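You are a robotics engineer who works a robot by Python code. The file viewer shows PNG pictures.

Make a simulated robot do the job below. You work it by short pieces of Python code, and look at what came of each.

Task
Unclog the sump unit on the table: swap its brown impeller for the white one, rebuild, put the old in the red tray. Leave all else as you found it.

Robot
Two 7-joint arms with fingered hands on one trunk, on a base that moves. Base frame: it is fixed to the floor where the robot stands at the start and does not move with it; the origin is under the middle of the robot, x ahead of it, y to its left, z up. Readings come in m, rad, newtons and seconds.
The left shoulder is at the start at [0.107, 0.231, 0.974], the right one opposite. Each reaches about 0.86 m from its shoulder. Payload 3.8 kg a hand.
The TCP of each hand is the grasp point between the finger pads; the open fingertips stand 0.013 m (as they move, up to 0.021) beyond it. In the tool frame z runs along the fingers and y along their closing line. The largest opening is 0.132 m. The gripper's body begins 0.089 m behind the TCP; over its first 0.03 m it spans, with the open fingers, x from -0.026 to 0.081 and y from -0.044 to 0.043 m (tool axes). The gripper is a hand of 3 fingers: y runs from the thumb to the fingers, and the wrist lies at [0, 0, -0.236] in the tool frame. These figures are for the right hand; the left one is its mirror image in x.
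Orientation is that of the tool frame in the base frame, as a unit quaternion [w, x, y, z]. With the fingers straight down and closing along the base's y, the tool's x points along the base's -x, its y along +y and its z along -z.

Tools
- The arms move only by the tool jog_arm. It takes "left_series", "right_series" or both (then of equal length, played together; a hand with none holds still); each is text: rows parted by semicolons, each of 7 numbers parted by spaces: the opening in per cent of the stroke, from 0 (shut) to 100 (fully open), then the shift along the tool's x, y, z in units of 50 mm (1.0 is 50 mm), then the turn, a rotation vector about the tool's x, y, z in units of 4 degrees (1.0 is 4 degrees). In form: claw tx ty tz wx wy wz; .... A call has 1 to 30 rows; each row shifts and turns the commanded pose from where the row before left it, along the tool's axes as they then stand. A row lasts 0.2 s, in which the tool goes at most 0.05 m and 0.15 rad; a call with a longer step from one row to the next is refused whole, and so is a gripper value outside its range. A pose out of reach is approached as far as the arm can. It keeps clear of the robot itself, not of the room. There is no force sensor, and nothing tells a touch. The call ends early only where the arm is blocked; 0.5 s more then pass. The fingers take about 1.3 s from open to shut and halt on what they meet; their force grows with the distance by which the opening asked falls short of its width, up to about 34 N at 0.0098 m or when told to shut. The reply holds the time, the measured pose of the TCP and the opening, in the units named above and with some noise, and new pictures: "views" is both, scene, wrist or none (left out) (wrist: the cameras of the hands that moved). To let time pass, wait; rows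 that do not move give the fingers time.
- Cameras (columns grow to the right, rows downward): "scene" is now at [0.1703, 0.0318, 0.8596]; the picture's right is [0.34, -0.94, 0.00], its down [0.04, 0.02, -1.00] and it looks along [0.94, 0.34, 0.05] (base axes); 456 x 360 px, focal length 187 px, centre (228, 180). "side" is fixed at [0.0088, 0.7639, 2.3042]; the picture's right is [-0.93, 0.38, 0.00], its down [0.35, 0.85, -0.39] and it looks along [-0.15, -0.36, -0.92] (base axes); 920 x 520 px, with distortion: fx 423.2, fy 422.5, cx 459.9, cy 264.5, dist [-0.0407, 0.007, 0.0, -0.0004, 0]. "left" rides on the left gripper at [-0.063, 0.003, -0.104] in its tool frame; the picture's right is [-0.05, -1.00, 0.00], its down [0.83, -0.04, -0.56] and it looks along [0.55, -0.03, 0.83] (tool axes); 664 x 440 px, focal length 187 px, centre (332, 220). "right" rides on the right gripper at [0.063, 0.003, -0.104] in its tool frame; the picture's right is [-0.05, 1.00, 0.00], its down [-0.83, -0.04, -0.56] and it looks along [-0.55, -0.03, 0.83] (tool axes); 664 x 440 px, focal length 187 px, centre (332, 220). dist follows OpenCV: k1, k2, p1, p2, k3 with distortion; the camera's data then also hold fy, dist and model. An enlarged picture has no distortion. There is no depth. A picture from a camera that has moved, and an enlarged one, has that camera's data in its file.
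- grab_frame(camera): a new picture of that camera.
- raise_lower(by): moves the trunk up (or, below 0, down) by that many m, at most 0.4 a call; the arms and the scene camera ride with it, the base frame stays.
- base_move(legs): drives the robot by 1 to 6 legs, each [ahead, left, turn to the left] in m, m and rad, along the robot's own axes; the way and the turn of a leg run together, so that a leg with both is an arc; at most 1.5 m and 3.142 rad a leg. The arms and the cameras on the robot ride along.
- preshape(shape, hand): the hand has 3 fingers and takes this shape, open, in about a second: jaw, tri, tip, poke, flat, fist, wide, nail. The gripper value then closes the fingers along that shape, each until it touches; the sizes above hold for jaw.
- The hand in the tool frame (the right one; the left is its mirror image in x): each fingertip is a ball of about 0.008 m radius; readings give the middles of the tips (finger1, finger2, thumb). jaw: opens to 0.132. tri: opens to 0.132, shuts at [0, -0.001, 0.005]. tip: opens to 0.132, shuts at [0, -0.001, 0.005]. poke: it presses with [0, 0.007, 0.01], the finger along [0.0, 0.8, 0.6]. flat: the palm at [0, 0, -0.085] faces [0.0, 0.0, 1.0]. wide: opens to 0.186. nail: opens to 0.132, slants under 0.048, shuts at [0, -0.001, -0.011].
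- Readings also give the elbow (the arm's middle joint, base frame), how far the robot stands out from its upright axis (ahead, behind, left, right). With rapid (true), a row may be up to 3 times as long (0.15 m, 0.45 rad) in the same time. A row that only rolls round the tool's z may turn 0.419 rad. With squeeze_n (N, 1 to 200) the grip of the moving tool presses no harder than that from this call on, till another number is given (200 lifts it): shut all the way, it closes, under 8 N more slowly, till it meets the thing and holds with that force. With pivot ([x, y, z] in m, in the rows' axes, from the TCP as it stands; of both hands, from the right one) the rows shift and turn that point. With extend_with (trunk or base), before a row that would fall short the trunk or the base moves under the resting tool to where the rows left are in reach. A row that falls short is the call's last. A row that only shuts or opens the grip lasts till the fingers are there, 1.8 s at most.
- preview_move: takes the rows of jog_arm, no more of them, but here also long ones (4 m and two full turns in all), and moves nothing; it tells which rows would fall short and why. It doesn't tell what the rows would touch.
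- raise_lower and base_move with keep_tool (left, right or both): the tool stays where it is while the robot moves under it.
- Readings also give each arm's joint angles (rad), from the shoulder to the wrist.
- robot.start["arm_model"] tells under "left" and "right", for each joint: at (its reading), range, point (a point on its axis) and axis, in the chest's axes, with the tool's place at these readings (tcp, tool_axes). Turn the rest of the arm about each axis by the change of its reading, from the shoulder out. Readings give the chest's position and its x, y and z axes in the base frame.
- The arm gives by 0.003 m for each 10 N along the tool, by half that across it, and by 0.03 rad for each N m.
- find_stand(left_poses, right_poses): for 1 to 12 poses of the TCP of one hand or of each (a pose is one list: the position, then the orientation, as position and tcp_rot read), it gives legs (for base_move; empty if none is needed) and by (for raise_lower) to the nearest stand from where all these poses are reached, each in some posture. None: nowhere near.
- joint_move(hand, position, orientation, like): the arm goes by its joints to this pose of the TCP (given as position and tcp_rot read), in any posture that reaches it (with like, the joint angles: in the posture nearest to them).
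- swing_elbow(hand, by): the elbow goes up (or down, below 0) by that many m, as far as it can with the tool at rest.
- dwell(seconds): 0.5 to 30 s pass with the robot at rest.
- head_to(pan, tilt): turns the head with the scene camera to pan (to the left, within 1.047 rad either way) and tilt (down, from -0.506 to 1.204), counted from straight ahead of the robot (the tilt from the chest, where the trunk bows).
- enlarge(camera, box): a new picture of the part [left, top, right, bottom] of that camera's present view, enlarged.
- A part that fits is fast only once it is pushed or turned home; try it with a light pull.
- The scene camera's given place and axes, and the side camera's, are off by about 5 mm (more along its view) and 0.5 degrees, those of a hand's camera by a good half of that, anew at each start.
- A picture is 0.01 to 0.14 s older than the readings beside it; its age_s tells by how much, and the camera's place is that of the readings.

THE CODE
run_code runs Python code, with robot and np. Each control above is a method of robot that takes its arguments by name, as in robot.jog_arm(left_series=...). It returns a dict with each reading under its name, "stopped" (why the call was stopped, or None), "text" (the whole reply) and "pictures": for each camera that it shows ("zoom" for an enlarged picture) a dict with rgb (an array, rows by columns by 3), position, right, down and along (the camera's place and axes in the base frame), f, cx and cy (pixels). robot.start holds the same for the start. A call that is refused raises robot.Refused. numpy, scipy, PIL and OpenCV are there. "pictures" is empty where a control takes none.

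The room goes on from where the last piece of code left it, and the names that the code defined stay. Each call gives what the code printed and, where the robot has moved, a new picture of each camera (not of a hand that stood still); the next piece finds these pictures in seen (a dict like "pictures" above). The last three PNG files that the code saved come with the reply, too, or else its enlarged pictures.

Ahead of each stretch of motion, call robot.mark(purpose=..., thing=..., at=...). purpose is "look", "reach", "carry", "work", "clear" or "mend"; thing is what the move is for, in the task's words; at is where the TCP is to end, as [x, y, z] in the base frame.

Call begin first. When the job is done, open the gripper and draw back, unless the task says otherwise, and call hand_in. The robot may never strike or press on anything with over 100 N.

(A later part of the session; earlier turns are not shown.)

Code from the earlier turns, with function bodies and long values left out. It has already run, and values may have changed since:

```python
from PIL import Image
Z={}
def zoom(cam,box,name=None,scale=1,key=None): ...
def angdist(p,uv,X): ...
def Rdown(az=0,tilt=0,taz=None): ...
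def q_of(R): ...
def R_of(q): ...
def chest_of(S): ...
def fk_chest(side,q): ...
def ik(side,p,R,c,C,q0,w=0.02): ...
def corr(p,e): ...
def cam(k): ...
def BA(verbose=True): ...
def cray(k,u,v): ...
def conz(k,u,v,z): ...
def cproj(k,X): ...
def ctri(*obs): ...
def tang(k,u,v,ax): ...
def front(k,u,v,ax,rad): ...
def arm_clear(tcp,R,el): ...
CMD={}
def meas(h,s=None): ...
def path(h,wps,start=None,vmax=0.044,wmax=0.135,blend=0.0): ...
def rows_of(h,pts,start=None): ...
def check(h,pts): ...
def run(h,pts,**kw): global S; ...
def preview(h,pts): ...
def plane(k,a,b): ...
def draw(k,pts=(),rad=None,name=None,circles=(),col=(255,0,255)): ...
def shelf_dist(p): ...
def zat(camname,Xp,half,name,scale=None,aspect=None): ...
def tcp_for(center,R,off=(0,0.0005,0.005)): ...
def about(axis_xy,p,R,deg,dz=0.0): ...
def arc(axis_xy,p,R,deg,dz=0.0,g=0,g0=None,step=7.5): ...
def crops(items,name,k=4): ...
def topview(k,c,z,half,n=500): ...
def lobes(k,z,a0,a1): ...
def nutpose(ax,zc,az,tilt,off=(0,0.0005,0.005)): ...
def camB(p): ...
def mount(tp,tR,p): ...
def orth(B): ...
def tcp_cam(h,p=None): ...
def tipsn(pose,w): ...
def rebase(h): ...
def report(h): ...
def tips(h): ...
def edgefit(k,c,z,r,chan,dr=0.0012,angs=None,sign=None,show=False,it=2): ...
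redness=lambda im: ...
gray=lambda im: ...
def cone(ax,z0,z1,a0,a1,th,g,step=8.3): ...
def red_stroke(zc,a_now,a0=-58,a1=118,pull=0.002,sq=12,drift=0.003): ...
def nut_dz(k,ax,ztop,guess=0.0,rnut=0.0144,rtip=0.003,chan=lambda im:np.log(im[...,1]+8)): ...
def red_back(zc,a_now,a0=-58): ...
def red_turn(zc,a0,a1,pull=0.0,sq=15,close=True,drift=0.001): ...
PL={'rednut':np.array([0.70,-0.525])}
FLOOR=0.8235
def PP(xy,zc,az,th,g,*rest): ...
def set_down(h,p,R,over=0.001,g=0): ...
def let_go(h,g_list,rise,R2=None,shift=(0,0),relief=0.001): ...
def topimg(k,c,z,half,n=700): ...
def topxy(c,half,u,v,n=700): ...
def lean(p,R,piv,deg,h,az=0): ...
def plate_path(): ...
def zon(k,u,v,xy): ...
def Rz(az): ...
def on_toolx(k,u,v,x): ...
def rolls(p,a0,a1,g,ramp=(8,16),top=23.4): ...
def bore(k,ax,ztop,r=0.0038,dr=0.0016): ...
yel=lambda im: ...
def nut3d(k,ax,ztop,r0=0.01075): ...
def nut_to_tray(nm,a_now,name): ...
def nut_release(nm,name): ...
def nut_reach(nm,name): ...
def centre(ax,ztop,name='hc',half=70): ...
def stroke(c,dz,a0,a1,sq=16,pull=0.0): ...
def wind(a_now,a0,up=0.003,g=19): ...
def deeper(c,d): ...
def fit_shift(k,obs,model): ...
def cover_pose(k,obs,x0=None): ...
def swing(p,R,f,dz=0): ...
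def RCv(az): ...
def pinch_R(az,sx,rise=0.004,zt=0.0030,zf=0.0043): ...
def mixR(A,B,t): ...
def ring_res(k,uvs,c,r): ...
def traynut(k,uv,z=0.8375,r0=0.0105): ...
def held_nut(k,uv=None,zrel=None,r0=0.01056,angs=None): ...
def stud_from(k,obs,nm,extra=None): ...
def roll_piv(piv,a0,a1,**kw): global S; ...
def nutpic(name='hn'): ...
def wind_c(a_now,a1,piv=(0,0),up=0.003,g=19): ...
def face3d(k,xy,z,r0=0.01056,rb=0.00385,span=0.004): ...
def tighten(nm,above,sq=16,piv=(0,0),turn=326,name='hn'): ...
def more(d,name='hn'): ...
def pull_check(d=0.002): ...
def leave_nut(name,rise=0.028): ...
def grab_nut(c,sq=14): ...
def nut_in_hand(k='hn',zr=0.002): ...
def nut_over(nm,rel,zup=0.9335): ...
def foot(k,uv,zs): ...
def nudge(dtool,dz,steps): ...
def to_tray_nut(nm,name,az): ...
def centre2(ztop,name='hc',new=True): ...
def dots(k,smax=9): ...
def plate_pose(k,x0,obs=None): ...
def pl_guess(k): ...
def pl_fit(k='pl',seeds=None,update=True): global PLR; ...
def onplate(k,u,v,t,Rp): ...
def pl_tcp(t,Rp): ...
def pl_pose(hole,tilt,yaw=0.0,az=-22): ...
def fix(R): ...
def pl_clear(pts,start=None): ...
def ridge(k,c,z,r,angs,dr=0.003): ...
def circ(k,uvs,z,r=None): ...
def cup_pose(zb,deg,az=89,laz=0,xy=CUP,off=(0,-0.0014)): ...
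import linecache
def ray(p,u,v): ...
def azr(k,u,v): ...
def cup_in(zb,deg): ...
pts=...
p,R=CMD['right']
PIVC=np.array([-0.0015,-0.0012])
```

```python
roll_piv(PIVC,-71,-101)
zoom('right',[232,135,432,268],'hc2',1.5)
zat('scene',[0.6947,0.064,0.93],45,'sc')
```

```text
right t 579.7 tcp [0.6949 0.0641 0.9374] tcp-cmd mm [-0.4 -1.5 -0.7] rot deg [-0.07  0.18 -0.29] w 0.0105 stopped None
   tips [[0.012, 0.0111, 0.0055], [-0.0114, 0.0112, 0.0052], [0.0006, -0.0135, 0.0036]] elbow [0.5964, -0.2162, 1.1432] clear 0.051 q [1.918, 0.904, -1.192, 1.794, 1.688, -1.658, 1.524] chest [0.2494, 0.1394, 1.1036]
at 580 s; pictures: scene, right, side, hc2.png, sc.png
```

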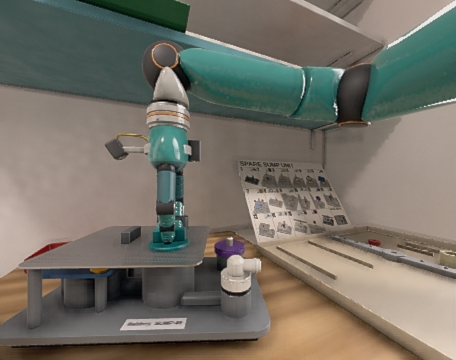

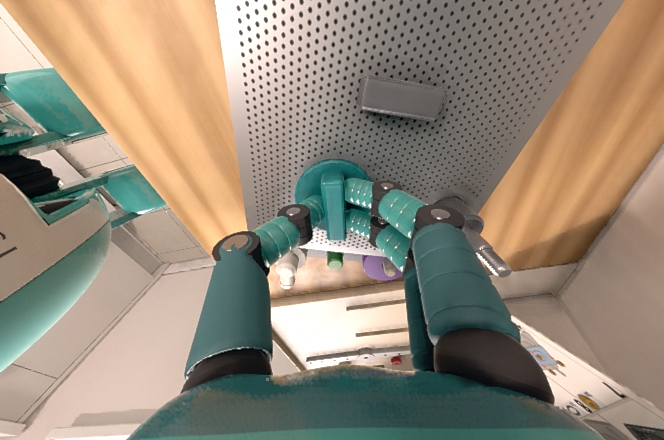

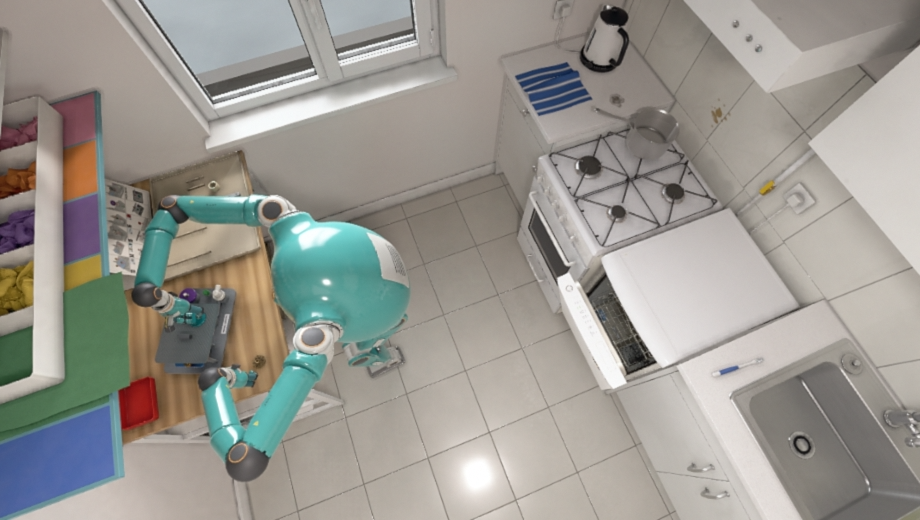

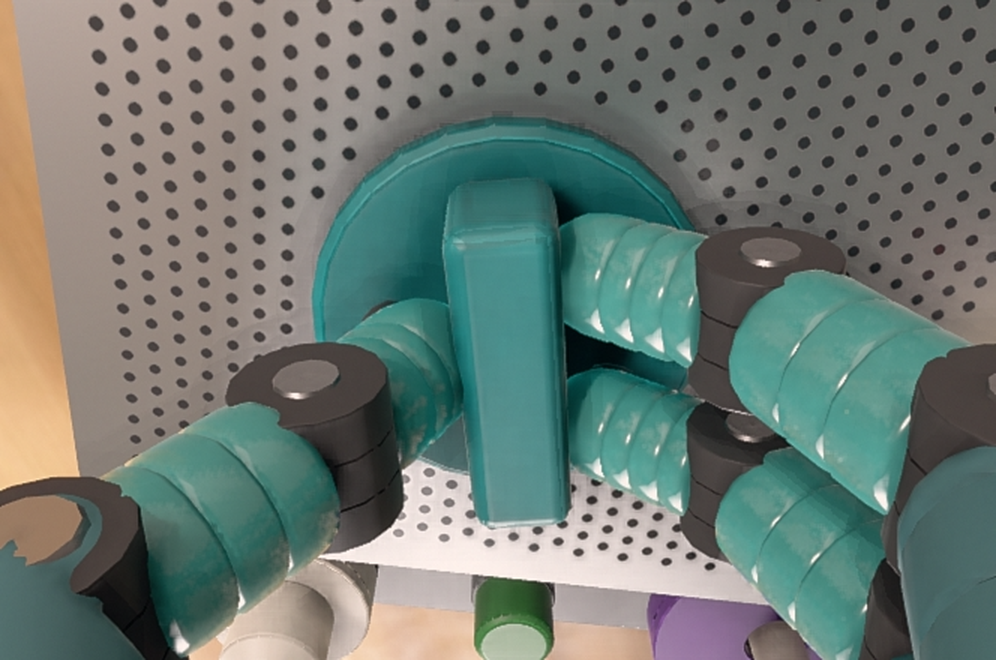

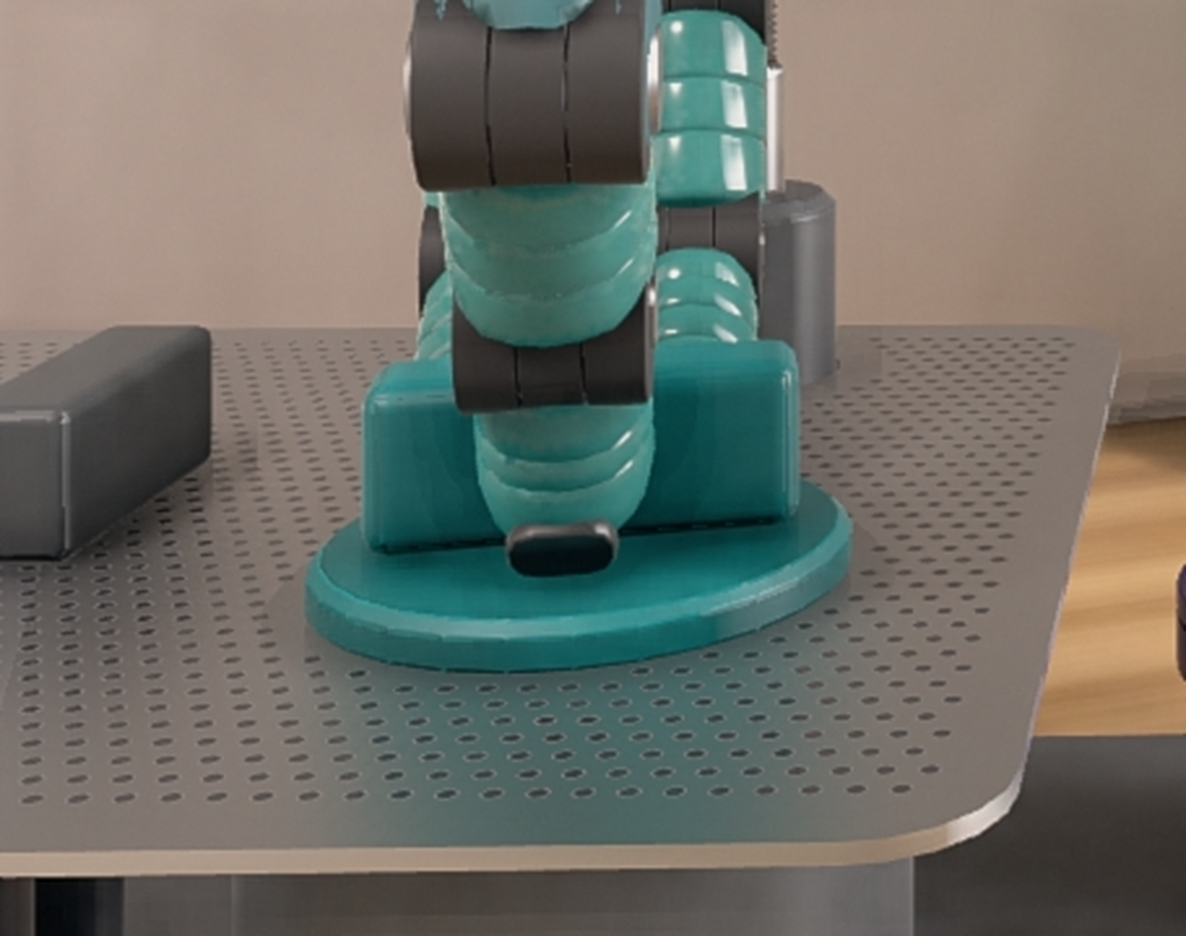

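```python
roll_piv(PIVC,-101,-117,squeeze_n=30)
zoom('right',[232,135,432,268],'hc2',1.5)
zat('scene',[0.6947,0.064,0.93],45,'sc')
```

```text
right t 580.5 tcp [0.6956 0.0633 0.937 ] tcp-cmd mm [ 0.  -1.8 -1.1] rot deg [-0.1   0.27  0.16] w 0.0101 stopped None
   tips [[0.0125, 0.0101, 0.0041], [-0.0129, 0.0127, 0.0047], [0.0006, -0.0135, 0.0036]] elbow [0.5951, -0.2158, 1.1521] clear 0.051 q [1.929, 0.908, -1.218, 1.792, 1.696, -1.641, 1.789] chest [0.2509, 0.1399, 1.1058]
at 580 s; pictures: scene, right, side, hc2.png, sc.png
```

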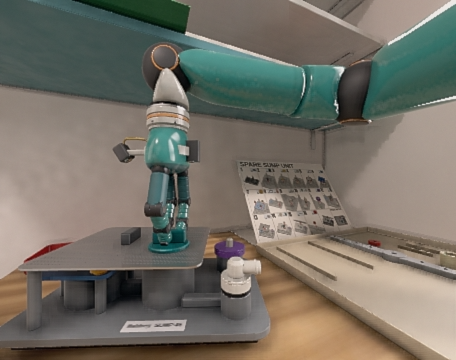

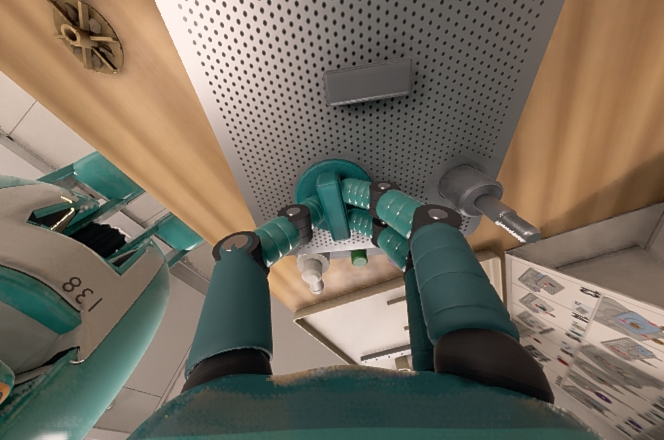

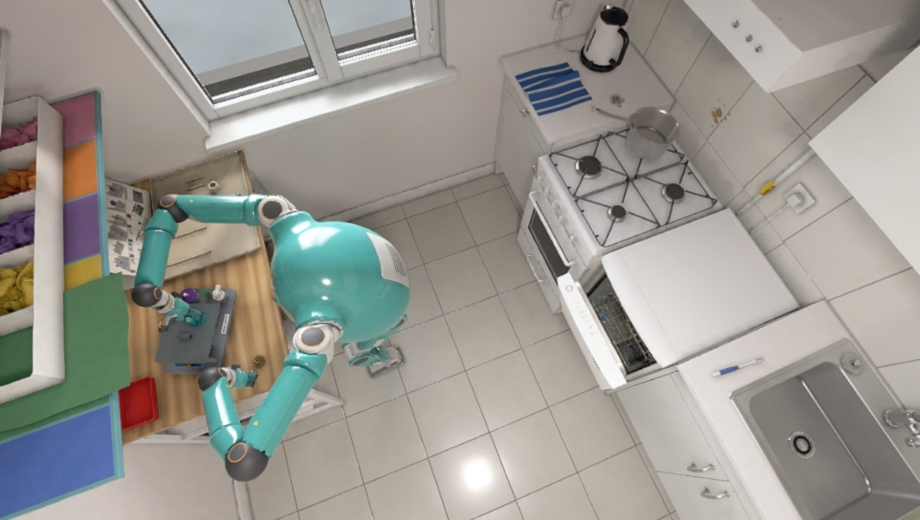

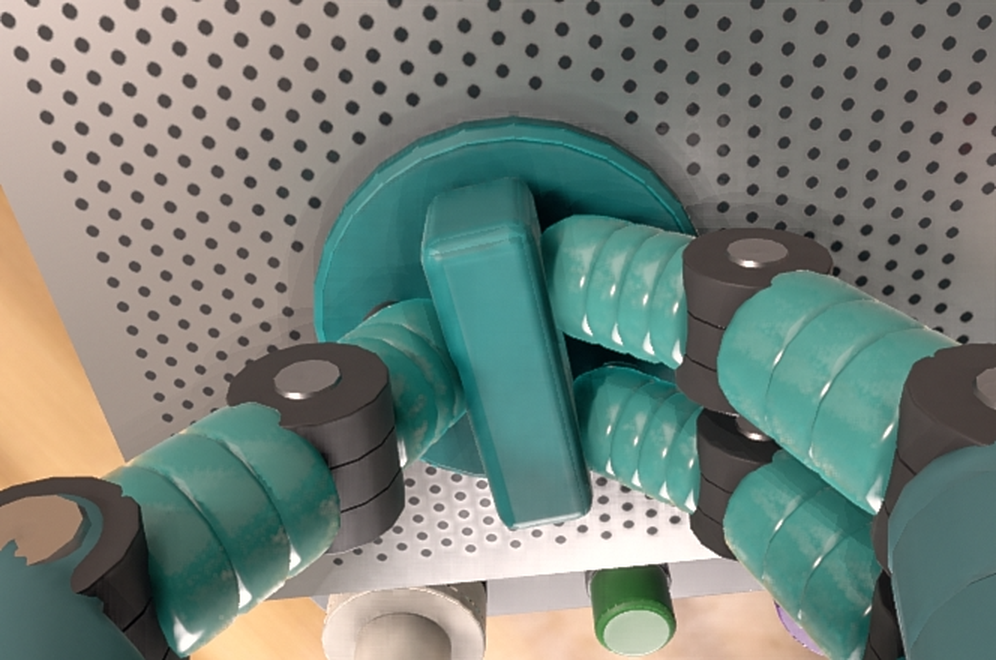

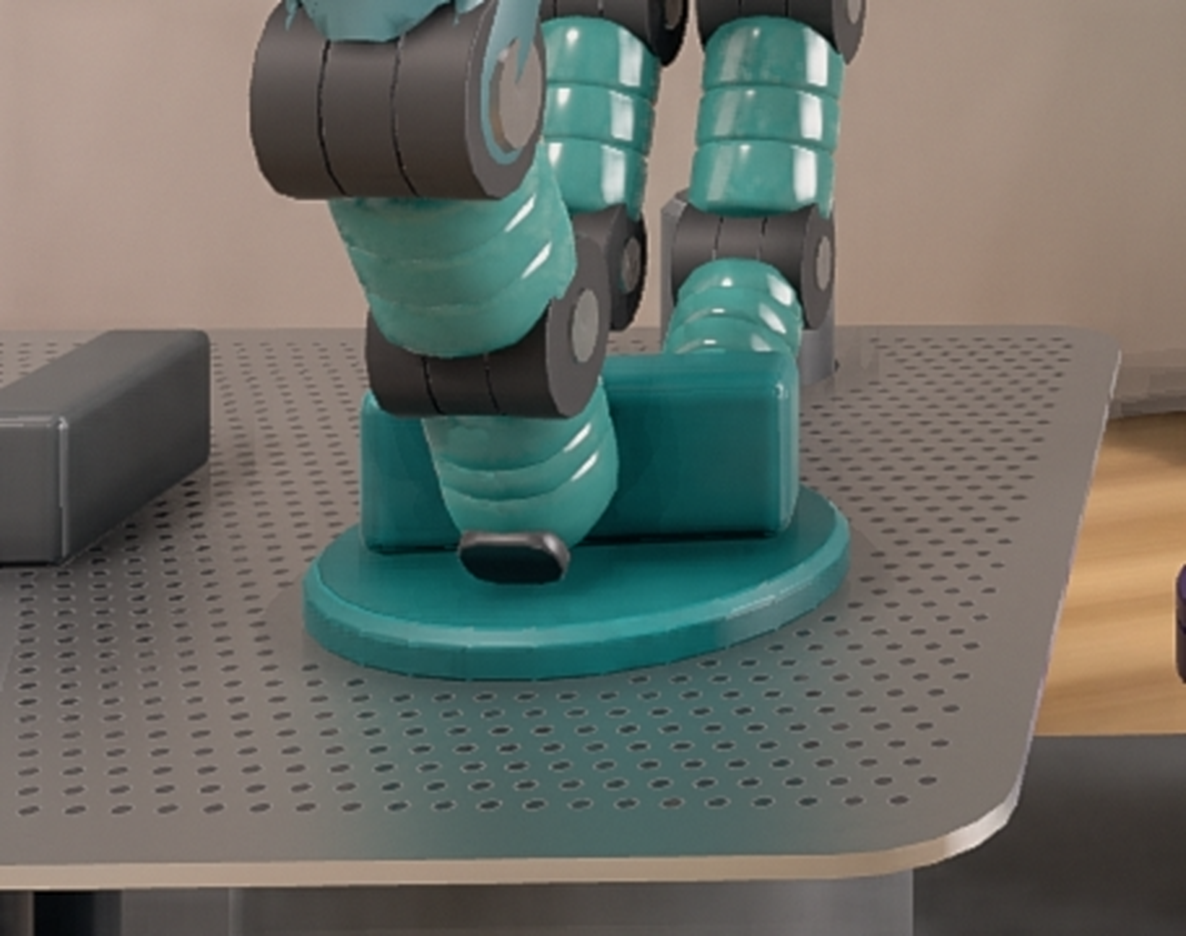

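```python
for k in ['cup_g','cup0','h11']:
    print(k,Z[k]['cam'],Z[k]['rgb'].shape,Z[k]['position'],Z[k]['f'])
Image.fromarray(Z['cup_g']['rgb']).save('a.png'); Image.fromarray(Z['cup0']['rgb']).save('b.png')
zt=0.937+0.0005
for a,b in [((423,255),(503,515)),((537,232),(591,500))]:
    A_,B_=conz('hc2',*a,zt),conz('hc2',*b,zt); print(np.degrees(np.arctan2(*(A_-B_)[[1,0]])))
```

```text
cup_g right (880, 1328, 3) [0.7219 0.1197 1.0436] 1238.8
cup0 right (880, 1328, 3) [ 0.4582 -0.5241  1.0412] 1373.0
h11 scene (936, 1186, 3) [0.4031 0.1022 1.0082] 2219.1
73.79330210774793
72.35047702879996
at 580 s; pictures: a.png, b.png
```

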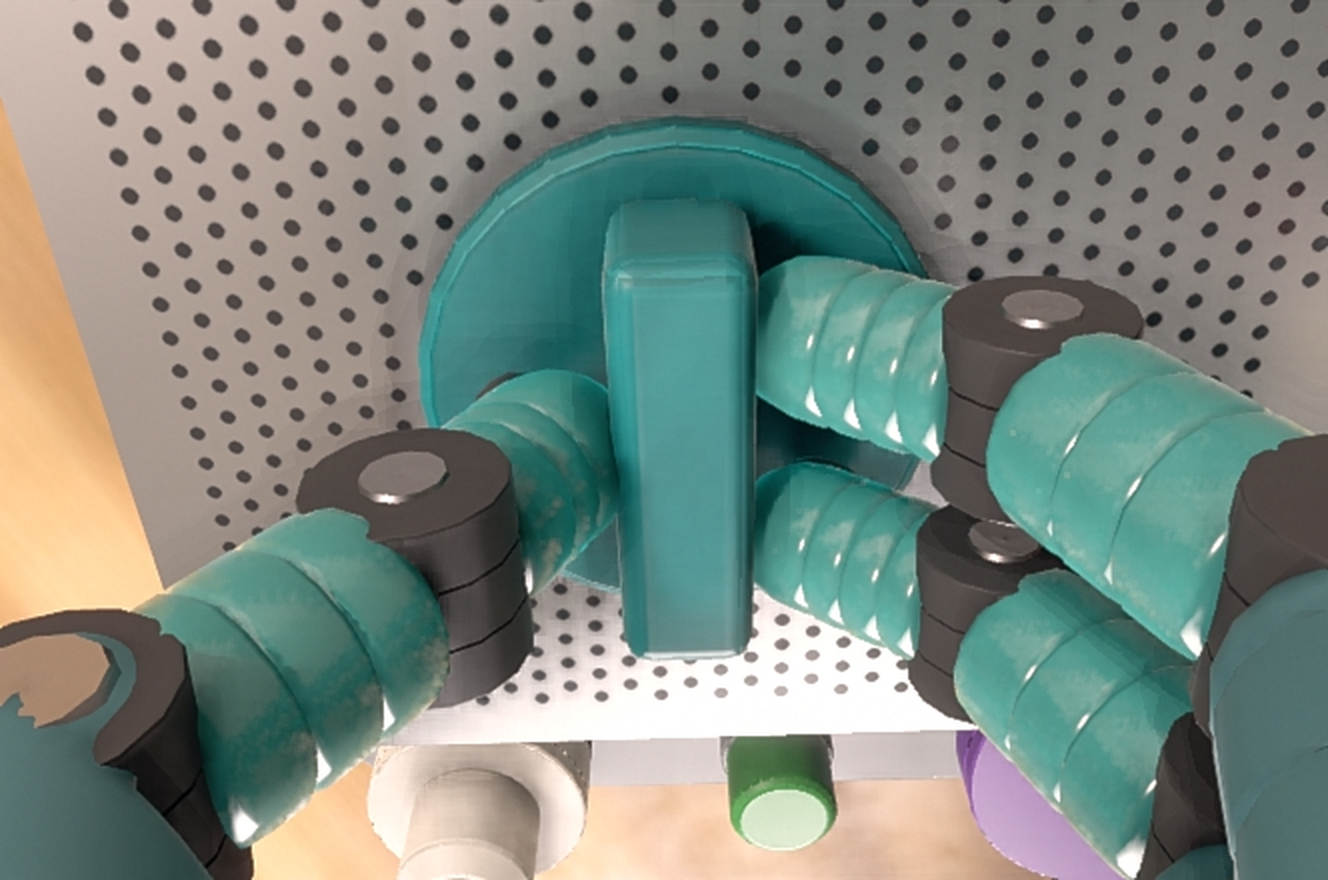

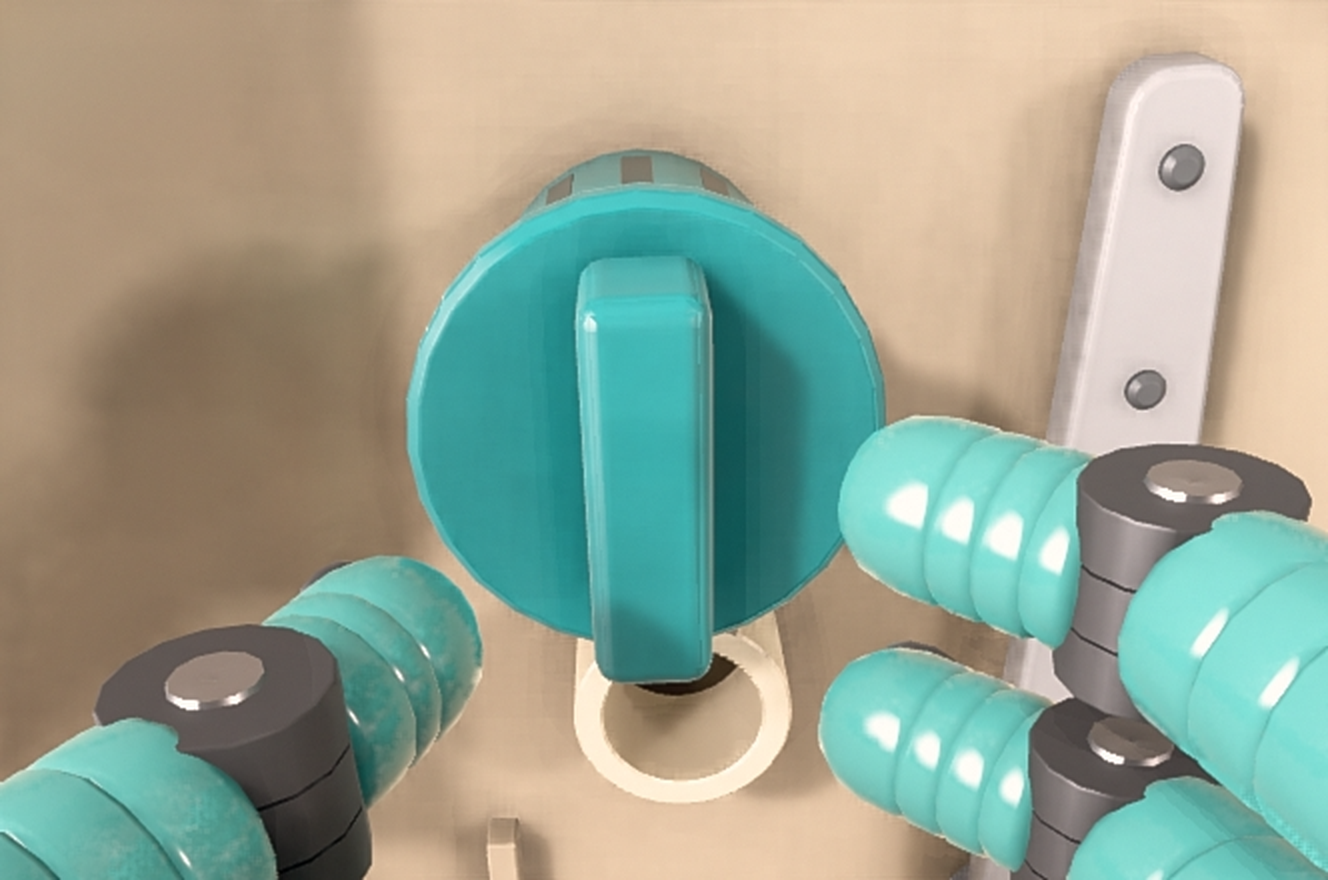

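```python
roll_piv(PIVC,-117,-127,squeeze_n=200)
zoom('right',[232,135,432,268],'hc2',1.5)
zat('scene',[0.6947,0.064,0.93],45,'sc')
```

```text
right t 581.0 tcp [0.6954 0.0626 0.9378] tcp-cmd mm [-0.3 -2.2 -0.3] rot deg [-0.08  0.23  1.15] w 0.0102 stopped None
   tips [[0.0121, 0.0078, 0.0041], [-0.0124, 0.0136, 0.0046], [0.0006, -0.0135, 0.0036]] elbow [0.5963, -0.218, 1.1517] clear 0.050 q [1.929, 0.909, -1.218, 1.794, 1.696, -1.637, 1.948] chest [0.2507, 0.1399, 1.1058]
at 581 s; pictures: scene, right, side, hc2.png, sc.png
```

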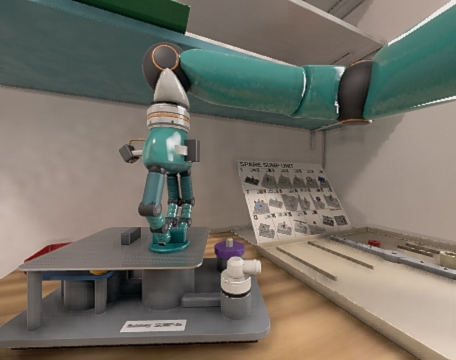

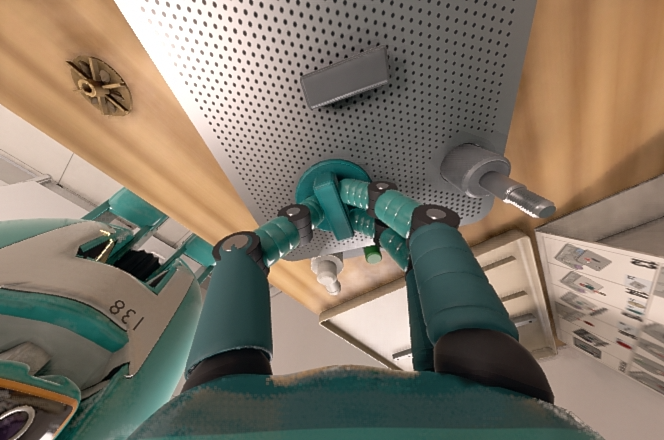

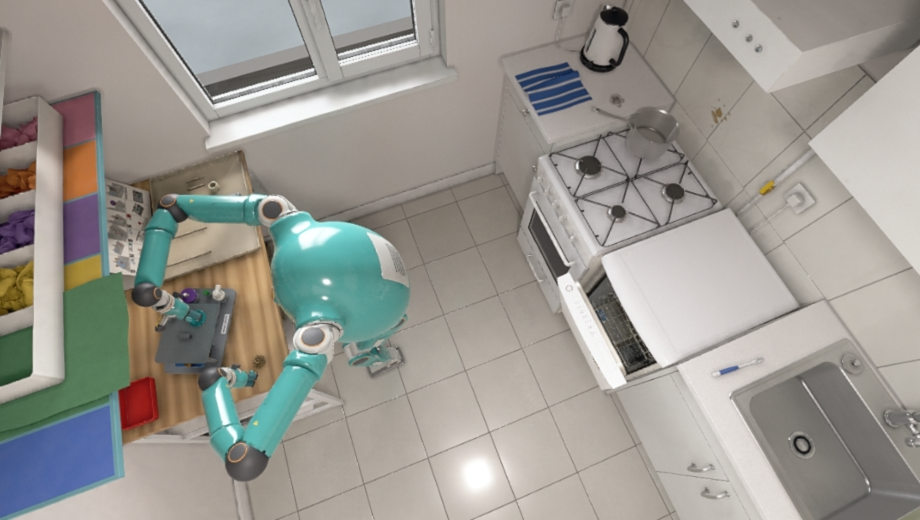

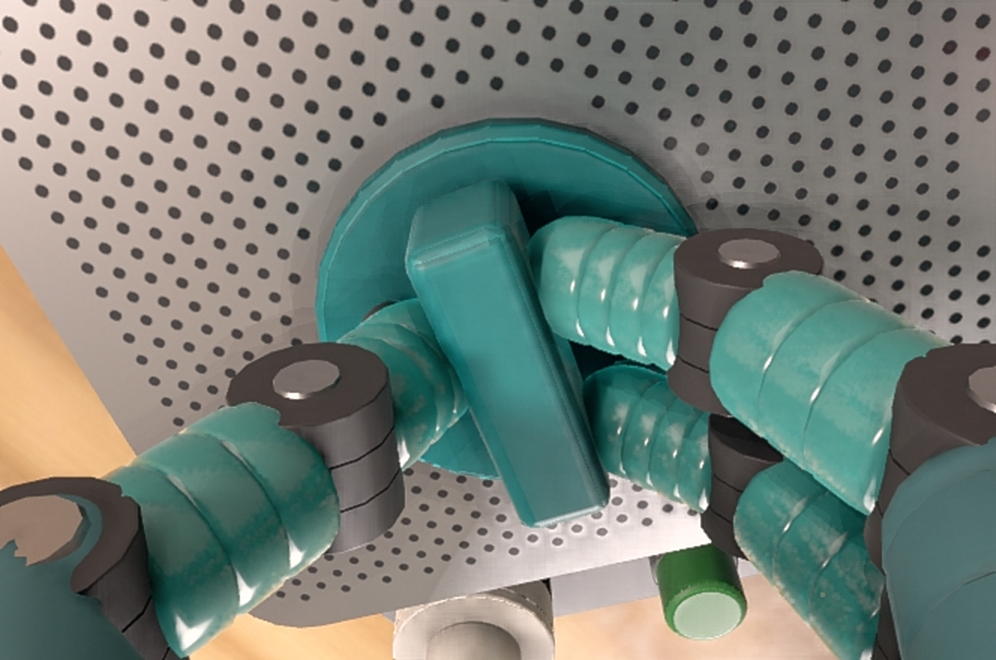

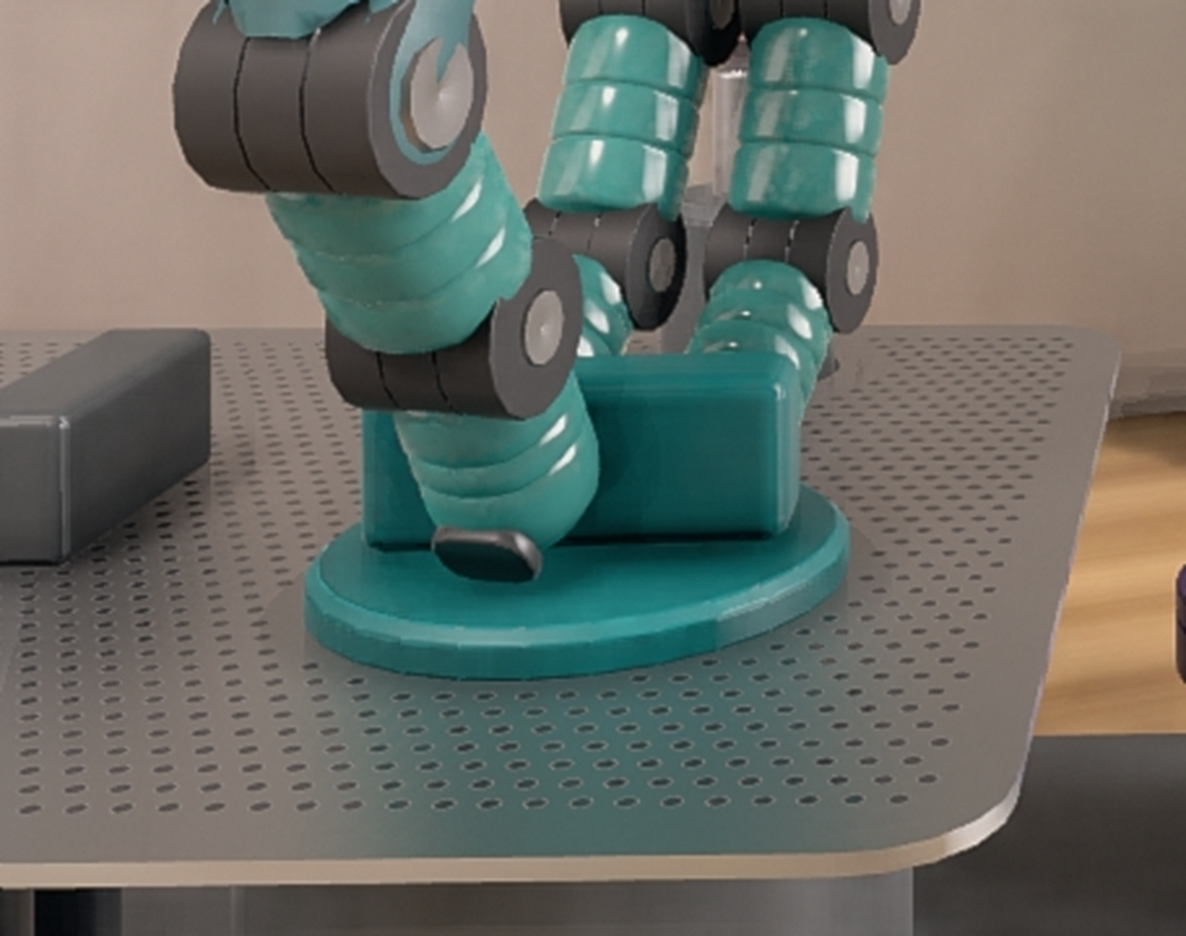

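```python
p,R=CMD['right']
run('right',[(p+[0,0,0.002],R,0)],squeeze_n=20)
zat('scene',[0.6947,0.064,0.93],45,'sc')
Image.fromarray(Z['sl_g']['rgb']).save('a.png'); Image.fromarray(Z['sl0']['rgb']).save('b.png')
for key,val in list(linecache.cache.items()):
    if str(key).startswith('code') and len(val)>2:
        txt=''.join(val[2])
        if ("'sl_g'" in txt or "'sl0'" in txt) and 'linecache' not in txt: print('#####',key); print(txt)
```

```text
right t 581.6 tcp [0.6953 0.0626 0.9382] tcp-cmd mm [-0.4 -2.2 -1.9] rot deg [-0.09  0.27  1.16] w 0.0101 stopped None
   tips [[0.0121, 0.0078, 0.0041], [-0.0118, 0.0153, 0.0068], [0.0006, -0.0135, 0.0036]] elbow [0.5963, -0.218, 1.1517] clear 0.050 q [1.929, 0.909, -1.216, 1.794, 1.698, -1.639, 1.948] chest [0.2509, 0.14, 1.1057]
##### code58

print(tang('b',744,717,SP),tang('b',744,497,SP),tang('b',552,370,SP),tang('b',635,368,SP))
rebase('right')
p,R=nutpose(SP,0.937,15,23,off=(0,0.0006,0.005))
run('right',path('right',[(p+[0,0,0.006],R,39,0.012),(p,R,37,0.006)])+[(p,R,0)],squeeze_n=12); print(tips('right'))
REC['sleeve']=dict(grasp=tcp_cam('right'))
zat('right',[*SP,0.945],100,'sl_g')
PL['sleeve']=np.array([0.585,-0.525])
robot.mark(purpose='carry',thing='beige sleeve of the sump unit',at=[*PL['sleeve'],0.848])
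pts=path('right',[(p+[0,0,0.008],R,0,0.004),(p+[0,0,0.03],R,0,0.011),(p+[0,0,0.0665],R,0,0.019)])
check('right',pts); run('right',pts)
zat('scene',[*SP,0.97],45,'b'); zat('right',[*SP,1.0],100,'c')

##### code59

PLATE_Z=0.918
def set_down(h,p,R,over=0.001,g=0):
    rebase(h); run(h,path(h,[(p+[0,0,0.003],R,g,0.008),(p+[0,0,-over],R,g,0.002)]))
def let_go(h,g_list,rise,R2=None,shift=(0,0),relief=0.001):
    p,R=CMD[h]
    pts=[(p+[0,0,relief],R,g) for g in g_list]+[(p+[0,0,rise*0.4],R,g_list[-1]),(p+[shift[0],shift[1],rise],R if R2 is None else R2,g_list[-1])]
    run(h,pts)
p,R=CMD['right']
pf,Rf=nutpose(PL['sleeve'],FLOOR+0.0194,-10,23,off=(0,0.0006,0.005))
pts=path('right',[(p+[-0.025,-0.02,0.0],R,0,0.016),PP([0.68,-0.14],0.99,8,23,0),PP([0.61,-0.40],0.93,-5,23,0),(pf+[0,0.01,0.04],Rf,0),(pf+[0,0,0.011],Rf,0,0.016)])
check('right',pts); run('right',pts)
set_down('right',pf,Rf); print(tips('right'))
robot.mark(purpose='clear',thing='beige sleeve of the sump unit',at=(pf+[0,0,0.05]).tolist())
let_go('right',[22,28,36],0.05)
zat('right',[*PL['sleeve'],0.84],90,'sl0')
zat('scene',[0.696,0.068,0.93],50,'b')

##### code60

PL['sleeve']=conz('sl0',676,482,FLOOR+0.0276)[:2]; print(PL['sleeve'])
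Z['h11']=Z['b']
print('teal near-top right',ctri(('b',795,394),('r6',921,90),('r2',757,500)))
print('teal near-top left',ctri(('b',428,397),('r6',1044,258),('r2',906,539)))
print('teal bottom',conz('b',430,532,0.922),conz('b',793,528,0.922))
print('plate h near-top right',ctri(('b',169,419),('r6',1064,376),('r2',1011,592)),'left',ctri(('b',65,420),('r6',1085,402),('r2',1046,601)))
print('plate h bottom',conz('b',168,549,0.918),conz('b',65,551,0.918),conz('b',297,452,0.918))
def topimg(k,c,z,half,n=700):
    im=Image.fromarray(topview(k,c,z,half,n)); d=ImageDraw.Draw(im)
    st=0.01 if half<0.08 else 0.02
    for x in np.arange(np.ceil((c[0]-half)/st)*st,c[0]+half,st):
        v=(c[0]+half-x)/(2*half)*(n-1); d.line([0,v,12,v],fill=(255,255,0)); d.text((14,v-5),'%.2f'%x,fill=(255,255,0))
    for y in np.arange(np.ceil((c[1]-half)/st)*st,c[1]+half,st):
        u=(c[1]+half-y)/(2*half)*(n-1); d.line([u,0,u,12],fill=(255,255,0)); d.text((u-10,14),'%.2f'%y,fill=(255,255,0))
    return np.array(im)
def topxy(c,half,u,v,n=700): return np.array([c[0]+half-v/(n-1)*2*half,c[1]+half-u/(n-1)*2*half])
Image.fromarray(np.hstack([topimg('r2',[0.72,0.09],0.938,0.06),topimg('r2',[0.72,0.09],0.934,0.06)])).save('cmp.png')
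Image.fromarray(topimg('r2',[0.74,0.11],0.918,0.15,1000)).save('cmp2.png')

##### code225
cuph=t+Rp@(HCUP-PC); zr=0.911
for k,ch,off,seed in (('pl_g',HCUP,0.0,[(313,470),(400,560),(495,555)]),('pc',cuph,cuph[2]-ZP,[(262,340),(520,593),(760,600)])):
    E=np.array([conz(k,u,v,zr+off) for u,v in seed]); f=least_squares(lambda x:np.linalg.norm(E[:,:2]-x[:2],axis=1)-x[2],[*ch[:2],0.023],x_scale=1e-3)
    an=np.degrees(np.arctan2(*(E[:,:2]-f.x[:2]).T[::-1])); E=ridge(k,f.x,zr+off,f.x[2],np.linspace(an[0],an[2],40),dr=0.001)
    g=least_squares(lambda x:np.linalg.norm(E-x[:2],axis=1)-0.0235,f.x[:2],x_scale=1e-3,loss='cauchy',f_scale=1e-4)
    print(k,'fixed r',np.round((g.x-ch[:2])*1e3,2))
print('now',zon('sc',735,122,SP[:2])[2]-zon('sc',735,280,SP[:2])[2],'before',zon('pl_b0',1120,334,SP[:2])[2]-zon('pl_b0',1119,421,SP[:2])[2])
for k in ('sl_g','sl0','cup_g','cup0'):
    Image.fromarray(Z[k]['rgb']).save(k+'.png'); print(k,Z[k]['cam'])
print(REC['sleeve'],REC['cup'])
at 582 s; pictures: scene, side, sc.png, a.png, b.png
```

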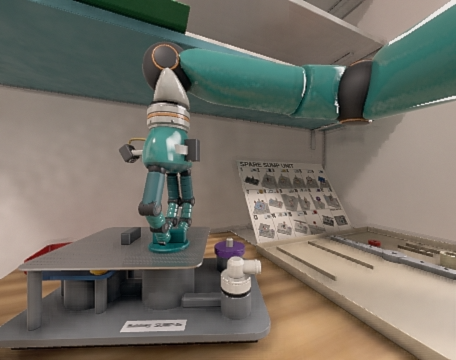

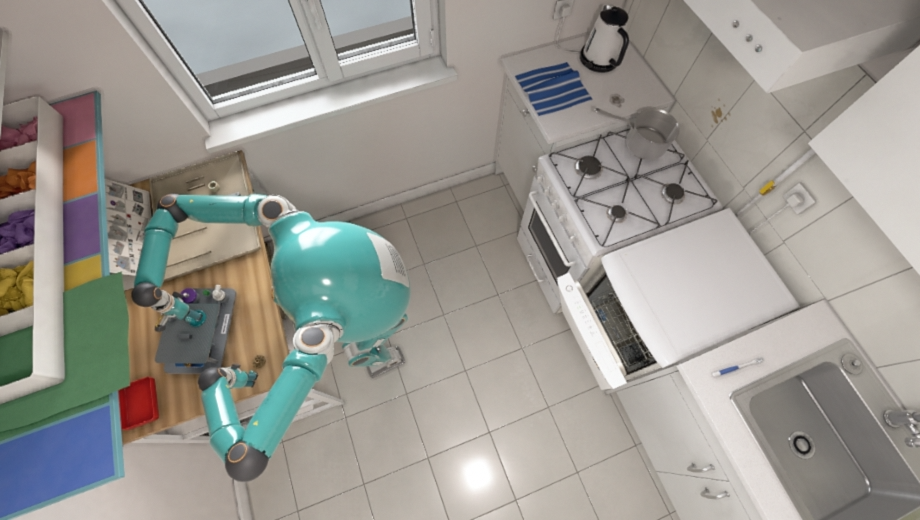

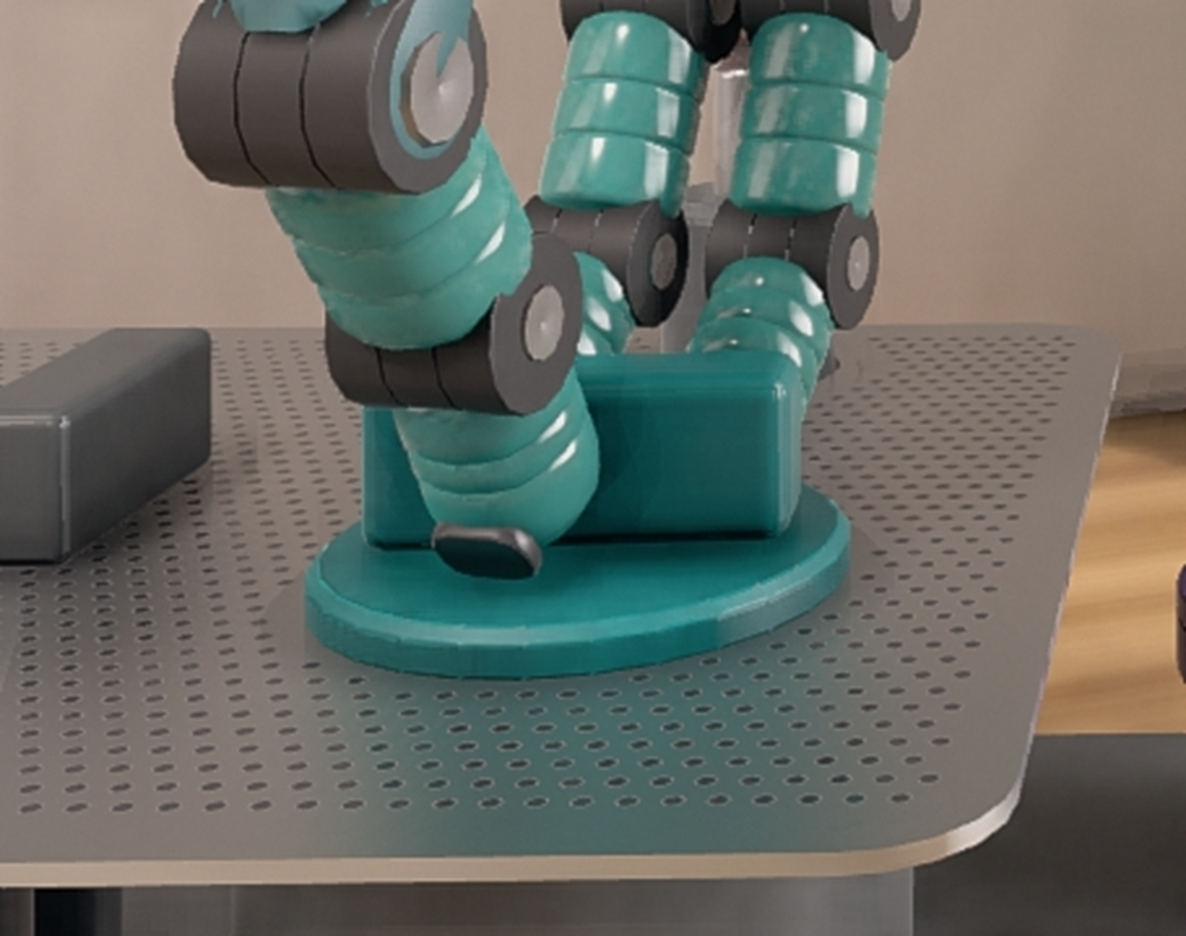

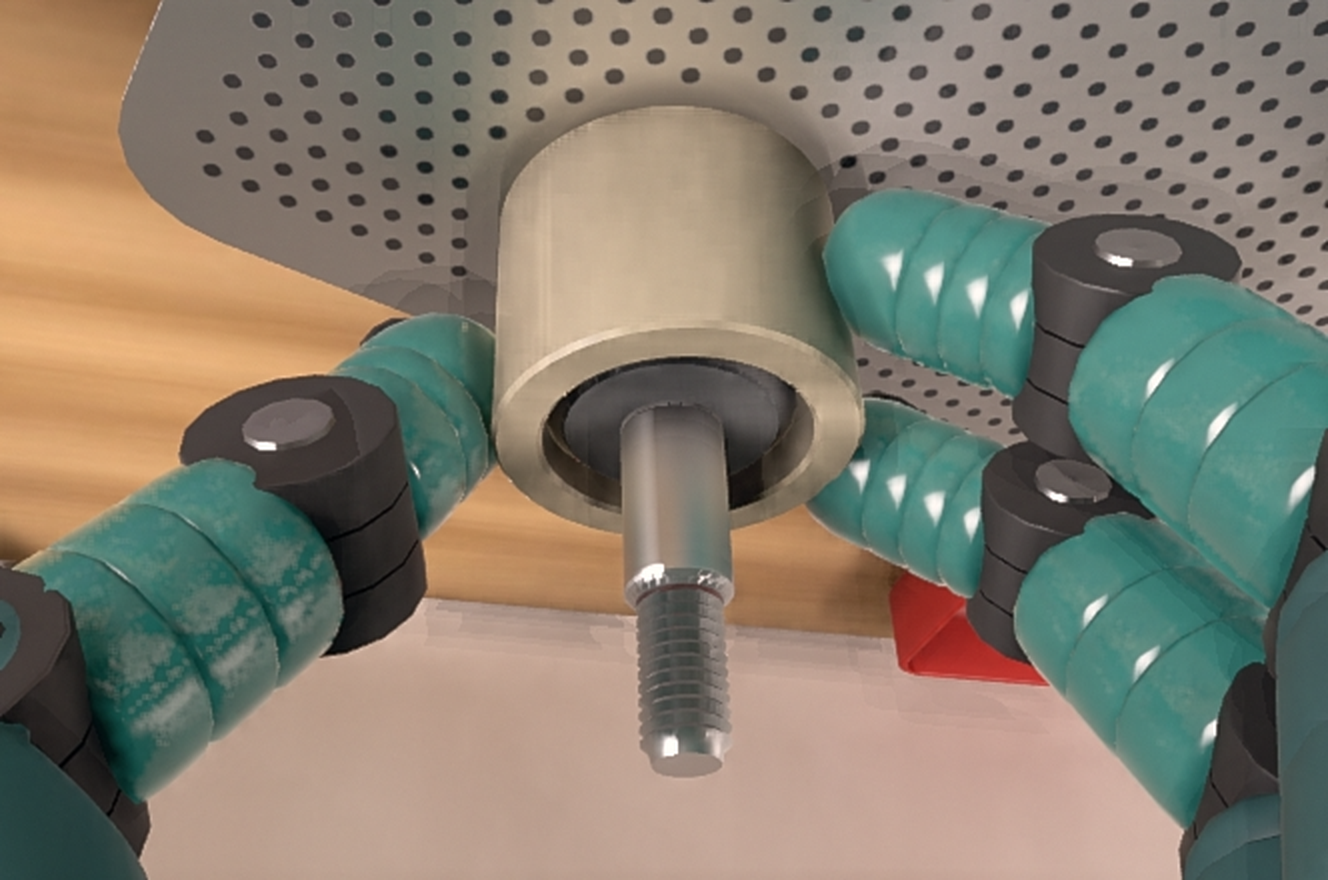

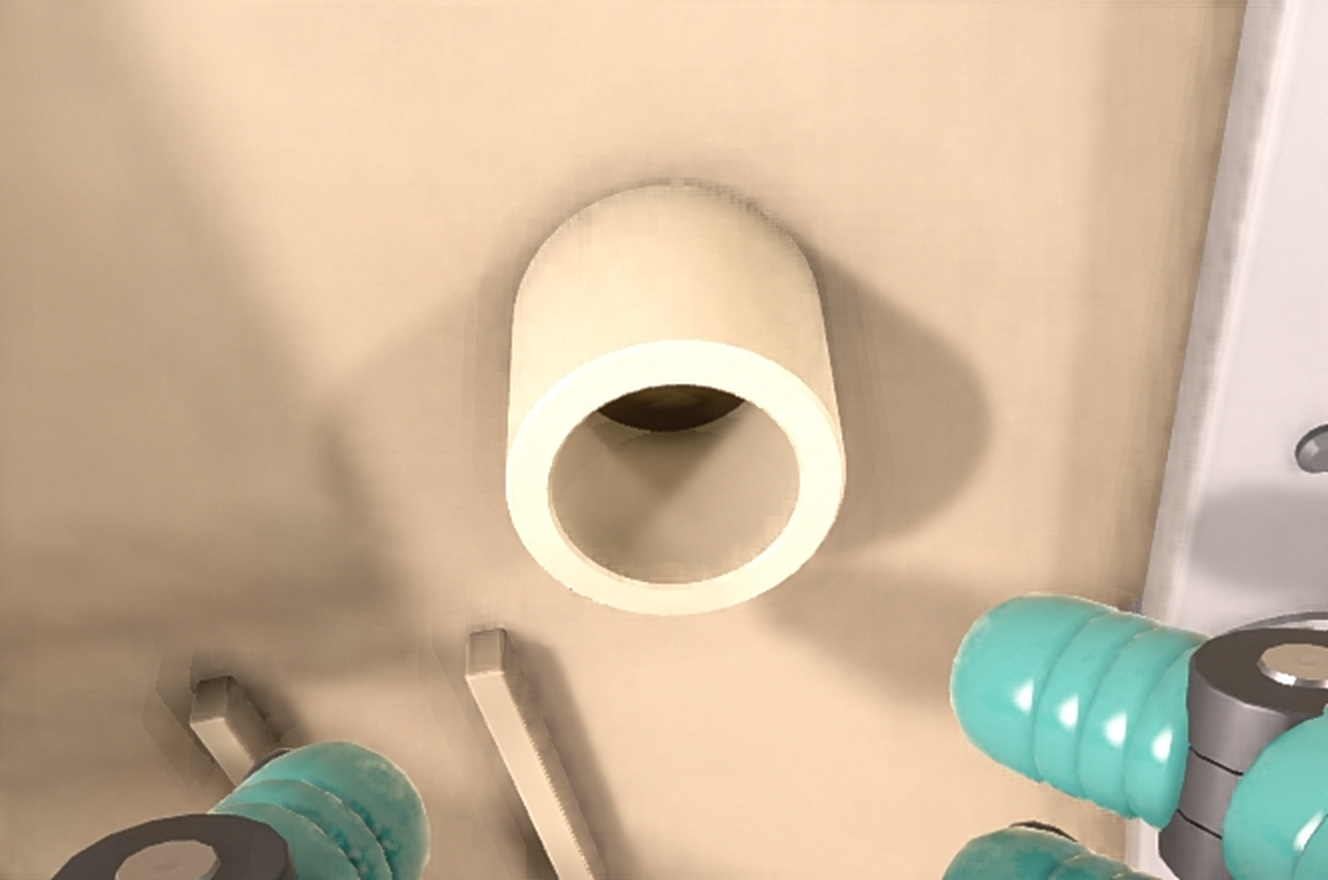

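```python
p,R=CMD['right']
robot.mark(purpose="clear",thing="teal cup",at=[0.685,0.05,0.975])
pts=[(p+[0,-0.001,-0.002],Rz(-125),10),(p+[0,-0.001,-0.001],Rz(-122),20),(p+[0,-0.001,0.006],Rz(-118),25),(p+[-0.001,-0.002,0.022],Rz(-113),28),(p+[-0.012,-0.014,0.037],Rz(-106),30)]
check('right',pts); run('right',pts,squeeze_n=12)
pf,Rf=nutpose(PL['sleeve'],FLOOR+0.0194,-10,23,off=(0,0.0006,0.005))
robot.mark(purpose="reach",thing="beige sleeve of the sump unit",at=pf.tolist())
R1=CMD['right'][1]
pts=path('right',[(np.array([0.65,-0.10,0.985]),mixR(R1,Rf,0.33),36),(np.array([0.60,-0.42,0.93]),mixR(R1,Rf,0.88),40),(pf+[0,0.012,0.05],Rf,40),(pf+[0,0,0.028],Rf,40,0.016)])
check('right',pts); run('right',pts)
zat('right',[*PL['sleeve'],0.84],90,'hs')
zat('scene',[0.6947,0.064,0.93],45,'sc')
```

```text
rows 5 shelf clearance 0.018 at row 4 ik err 0.0001 q [ 1.97  0.96 -1.16  1.84  1.76 -1.7   1.62] elbow [ 0.588 -0.229  1.168]
right t 583.1 tcp [0.6854 0.0498 0.9799] tcp-cmd mm [ 1.7 -1.   2.8] rot deg [ 0.31 -0.12 -0.28] w 0.0405 stopped None
   tips [[0.0117, 0.0268, 0.0058], [-0.0119, 0.0271, 0.0054], [0.0002, -0.028, 0.0039]] elbow [0.5865, -0.2293, 1.168] clear 0.015 q [1.962, 0.963, -1.145, 1.833, 1.759, -1.71, 1.616] chest [0.251, 0.1401, 1.1058]
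rows 18 shelf clearance 0.019 at row 0 ik err 0.0001 q [ 1.6   2.26 -1.78  1.7   2.05 -0.69 -1.78] elbow [ 0.244 -0.395  1.222]
right t 587.2 tcp [ 0.5775 -0.5239  0.8766] tcp-cmd mm [-2.5 -0.6  1.1] rot deg [ 0.33  0.04 -0.51] w 0.0524 stopped None
   tips [[0.0124, 0.0351, 0.0058], [-0.0117, 0.0337, 0.0052], [-0.0005, -0.036, 0.0041]] elbow [0.241, -0.3961, 1.2168] clear 0.252 q [1.634, 2.264, -1.799, 1.696, 2.042, -0.707, -1.777] chest [0.2508, 0.1395, 1.1048]
at 587 s; pictures: scene, right, side, hs.png, sc.png
```

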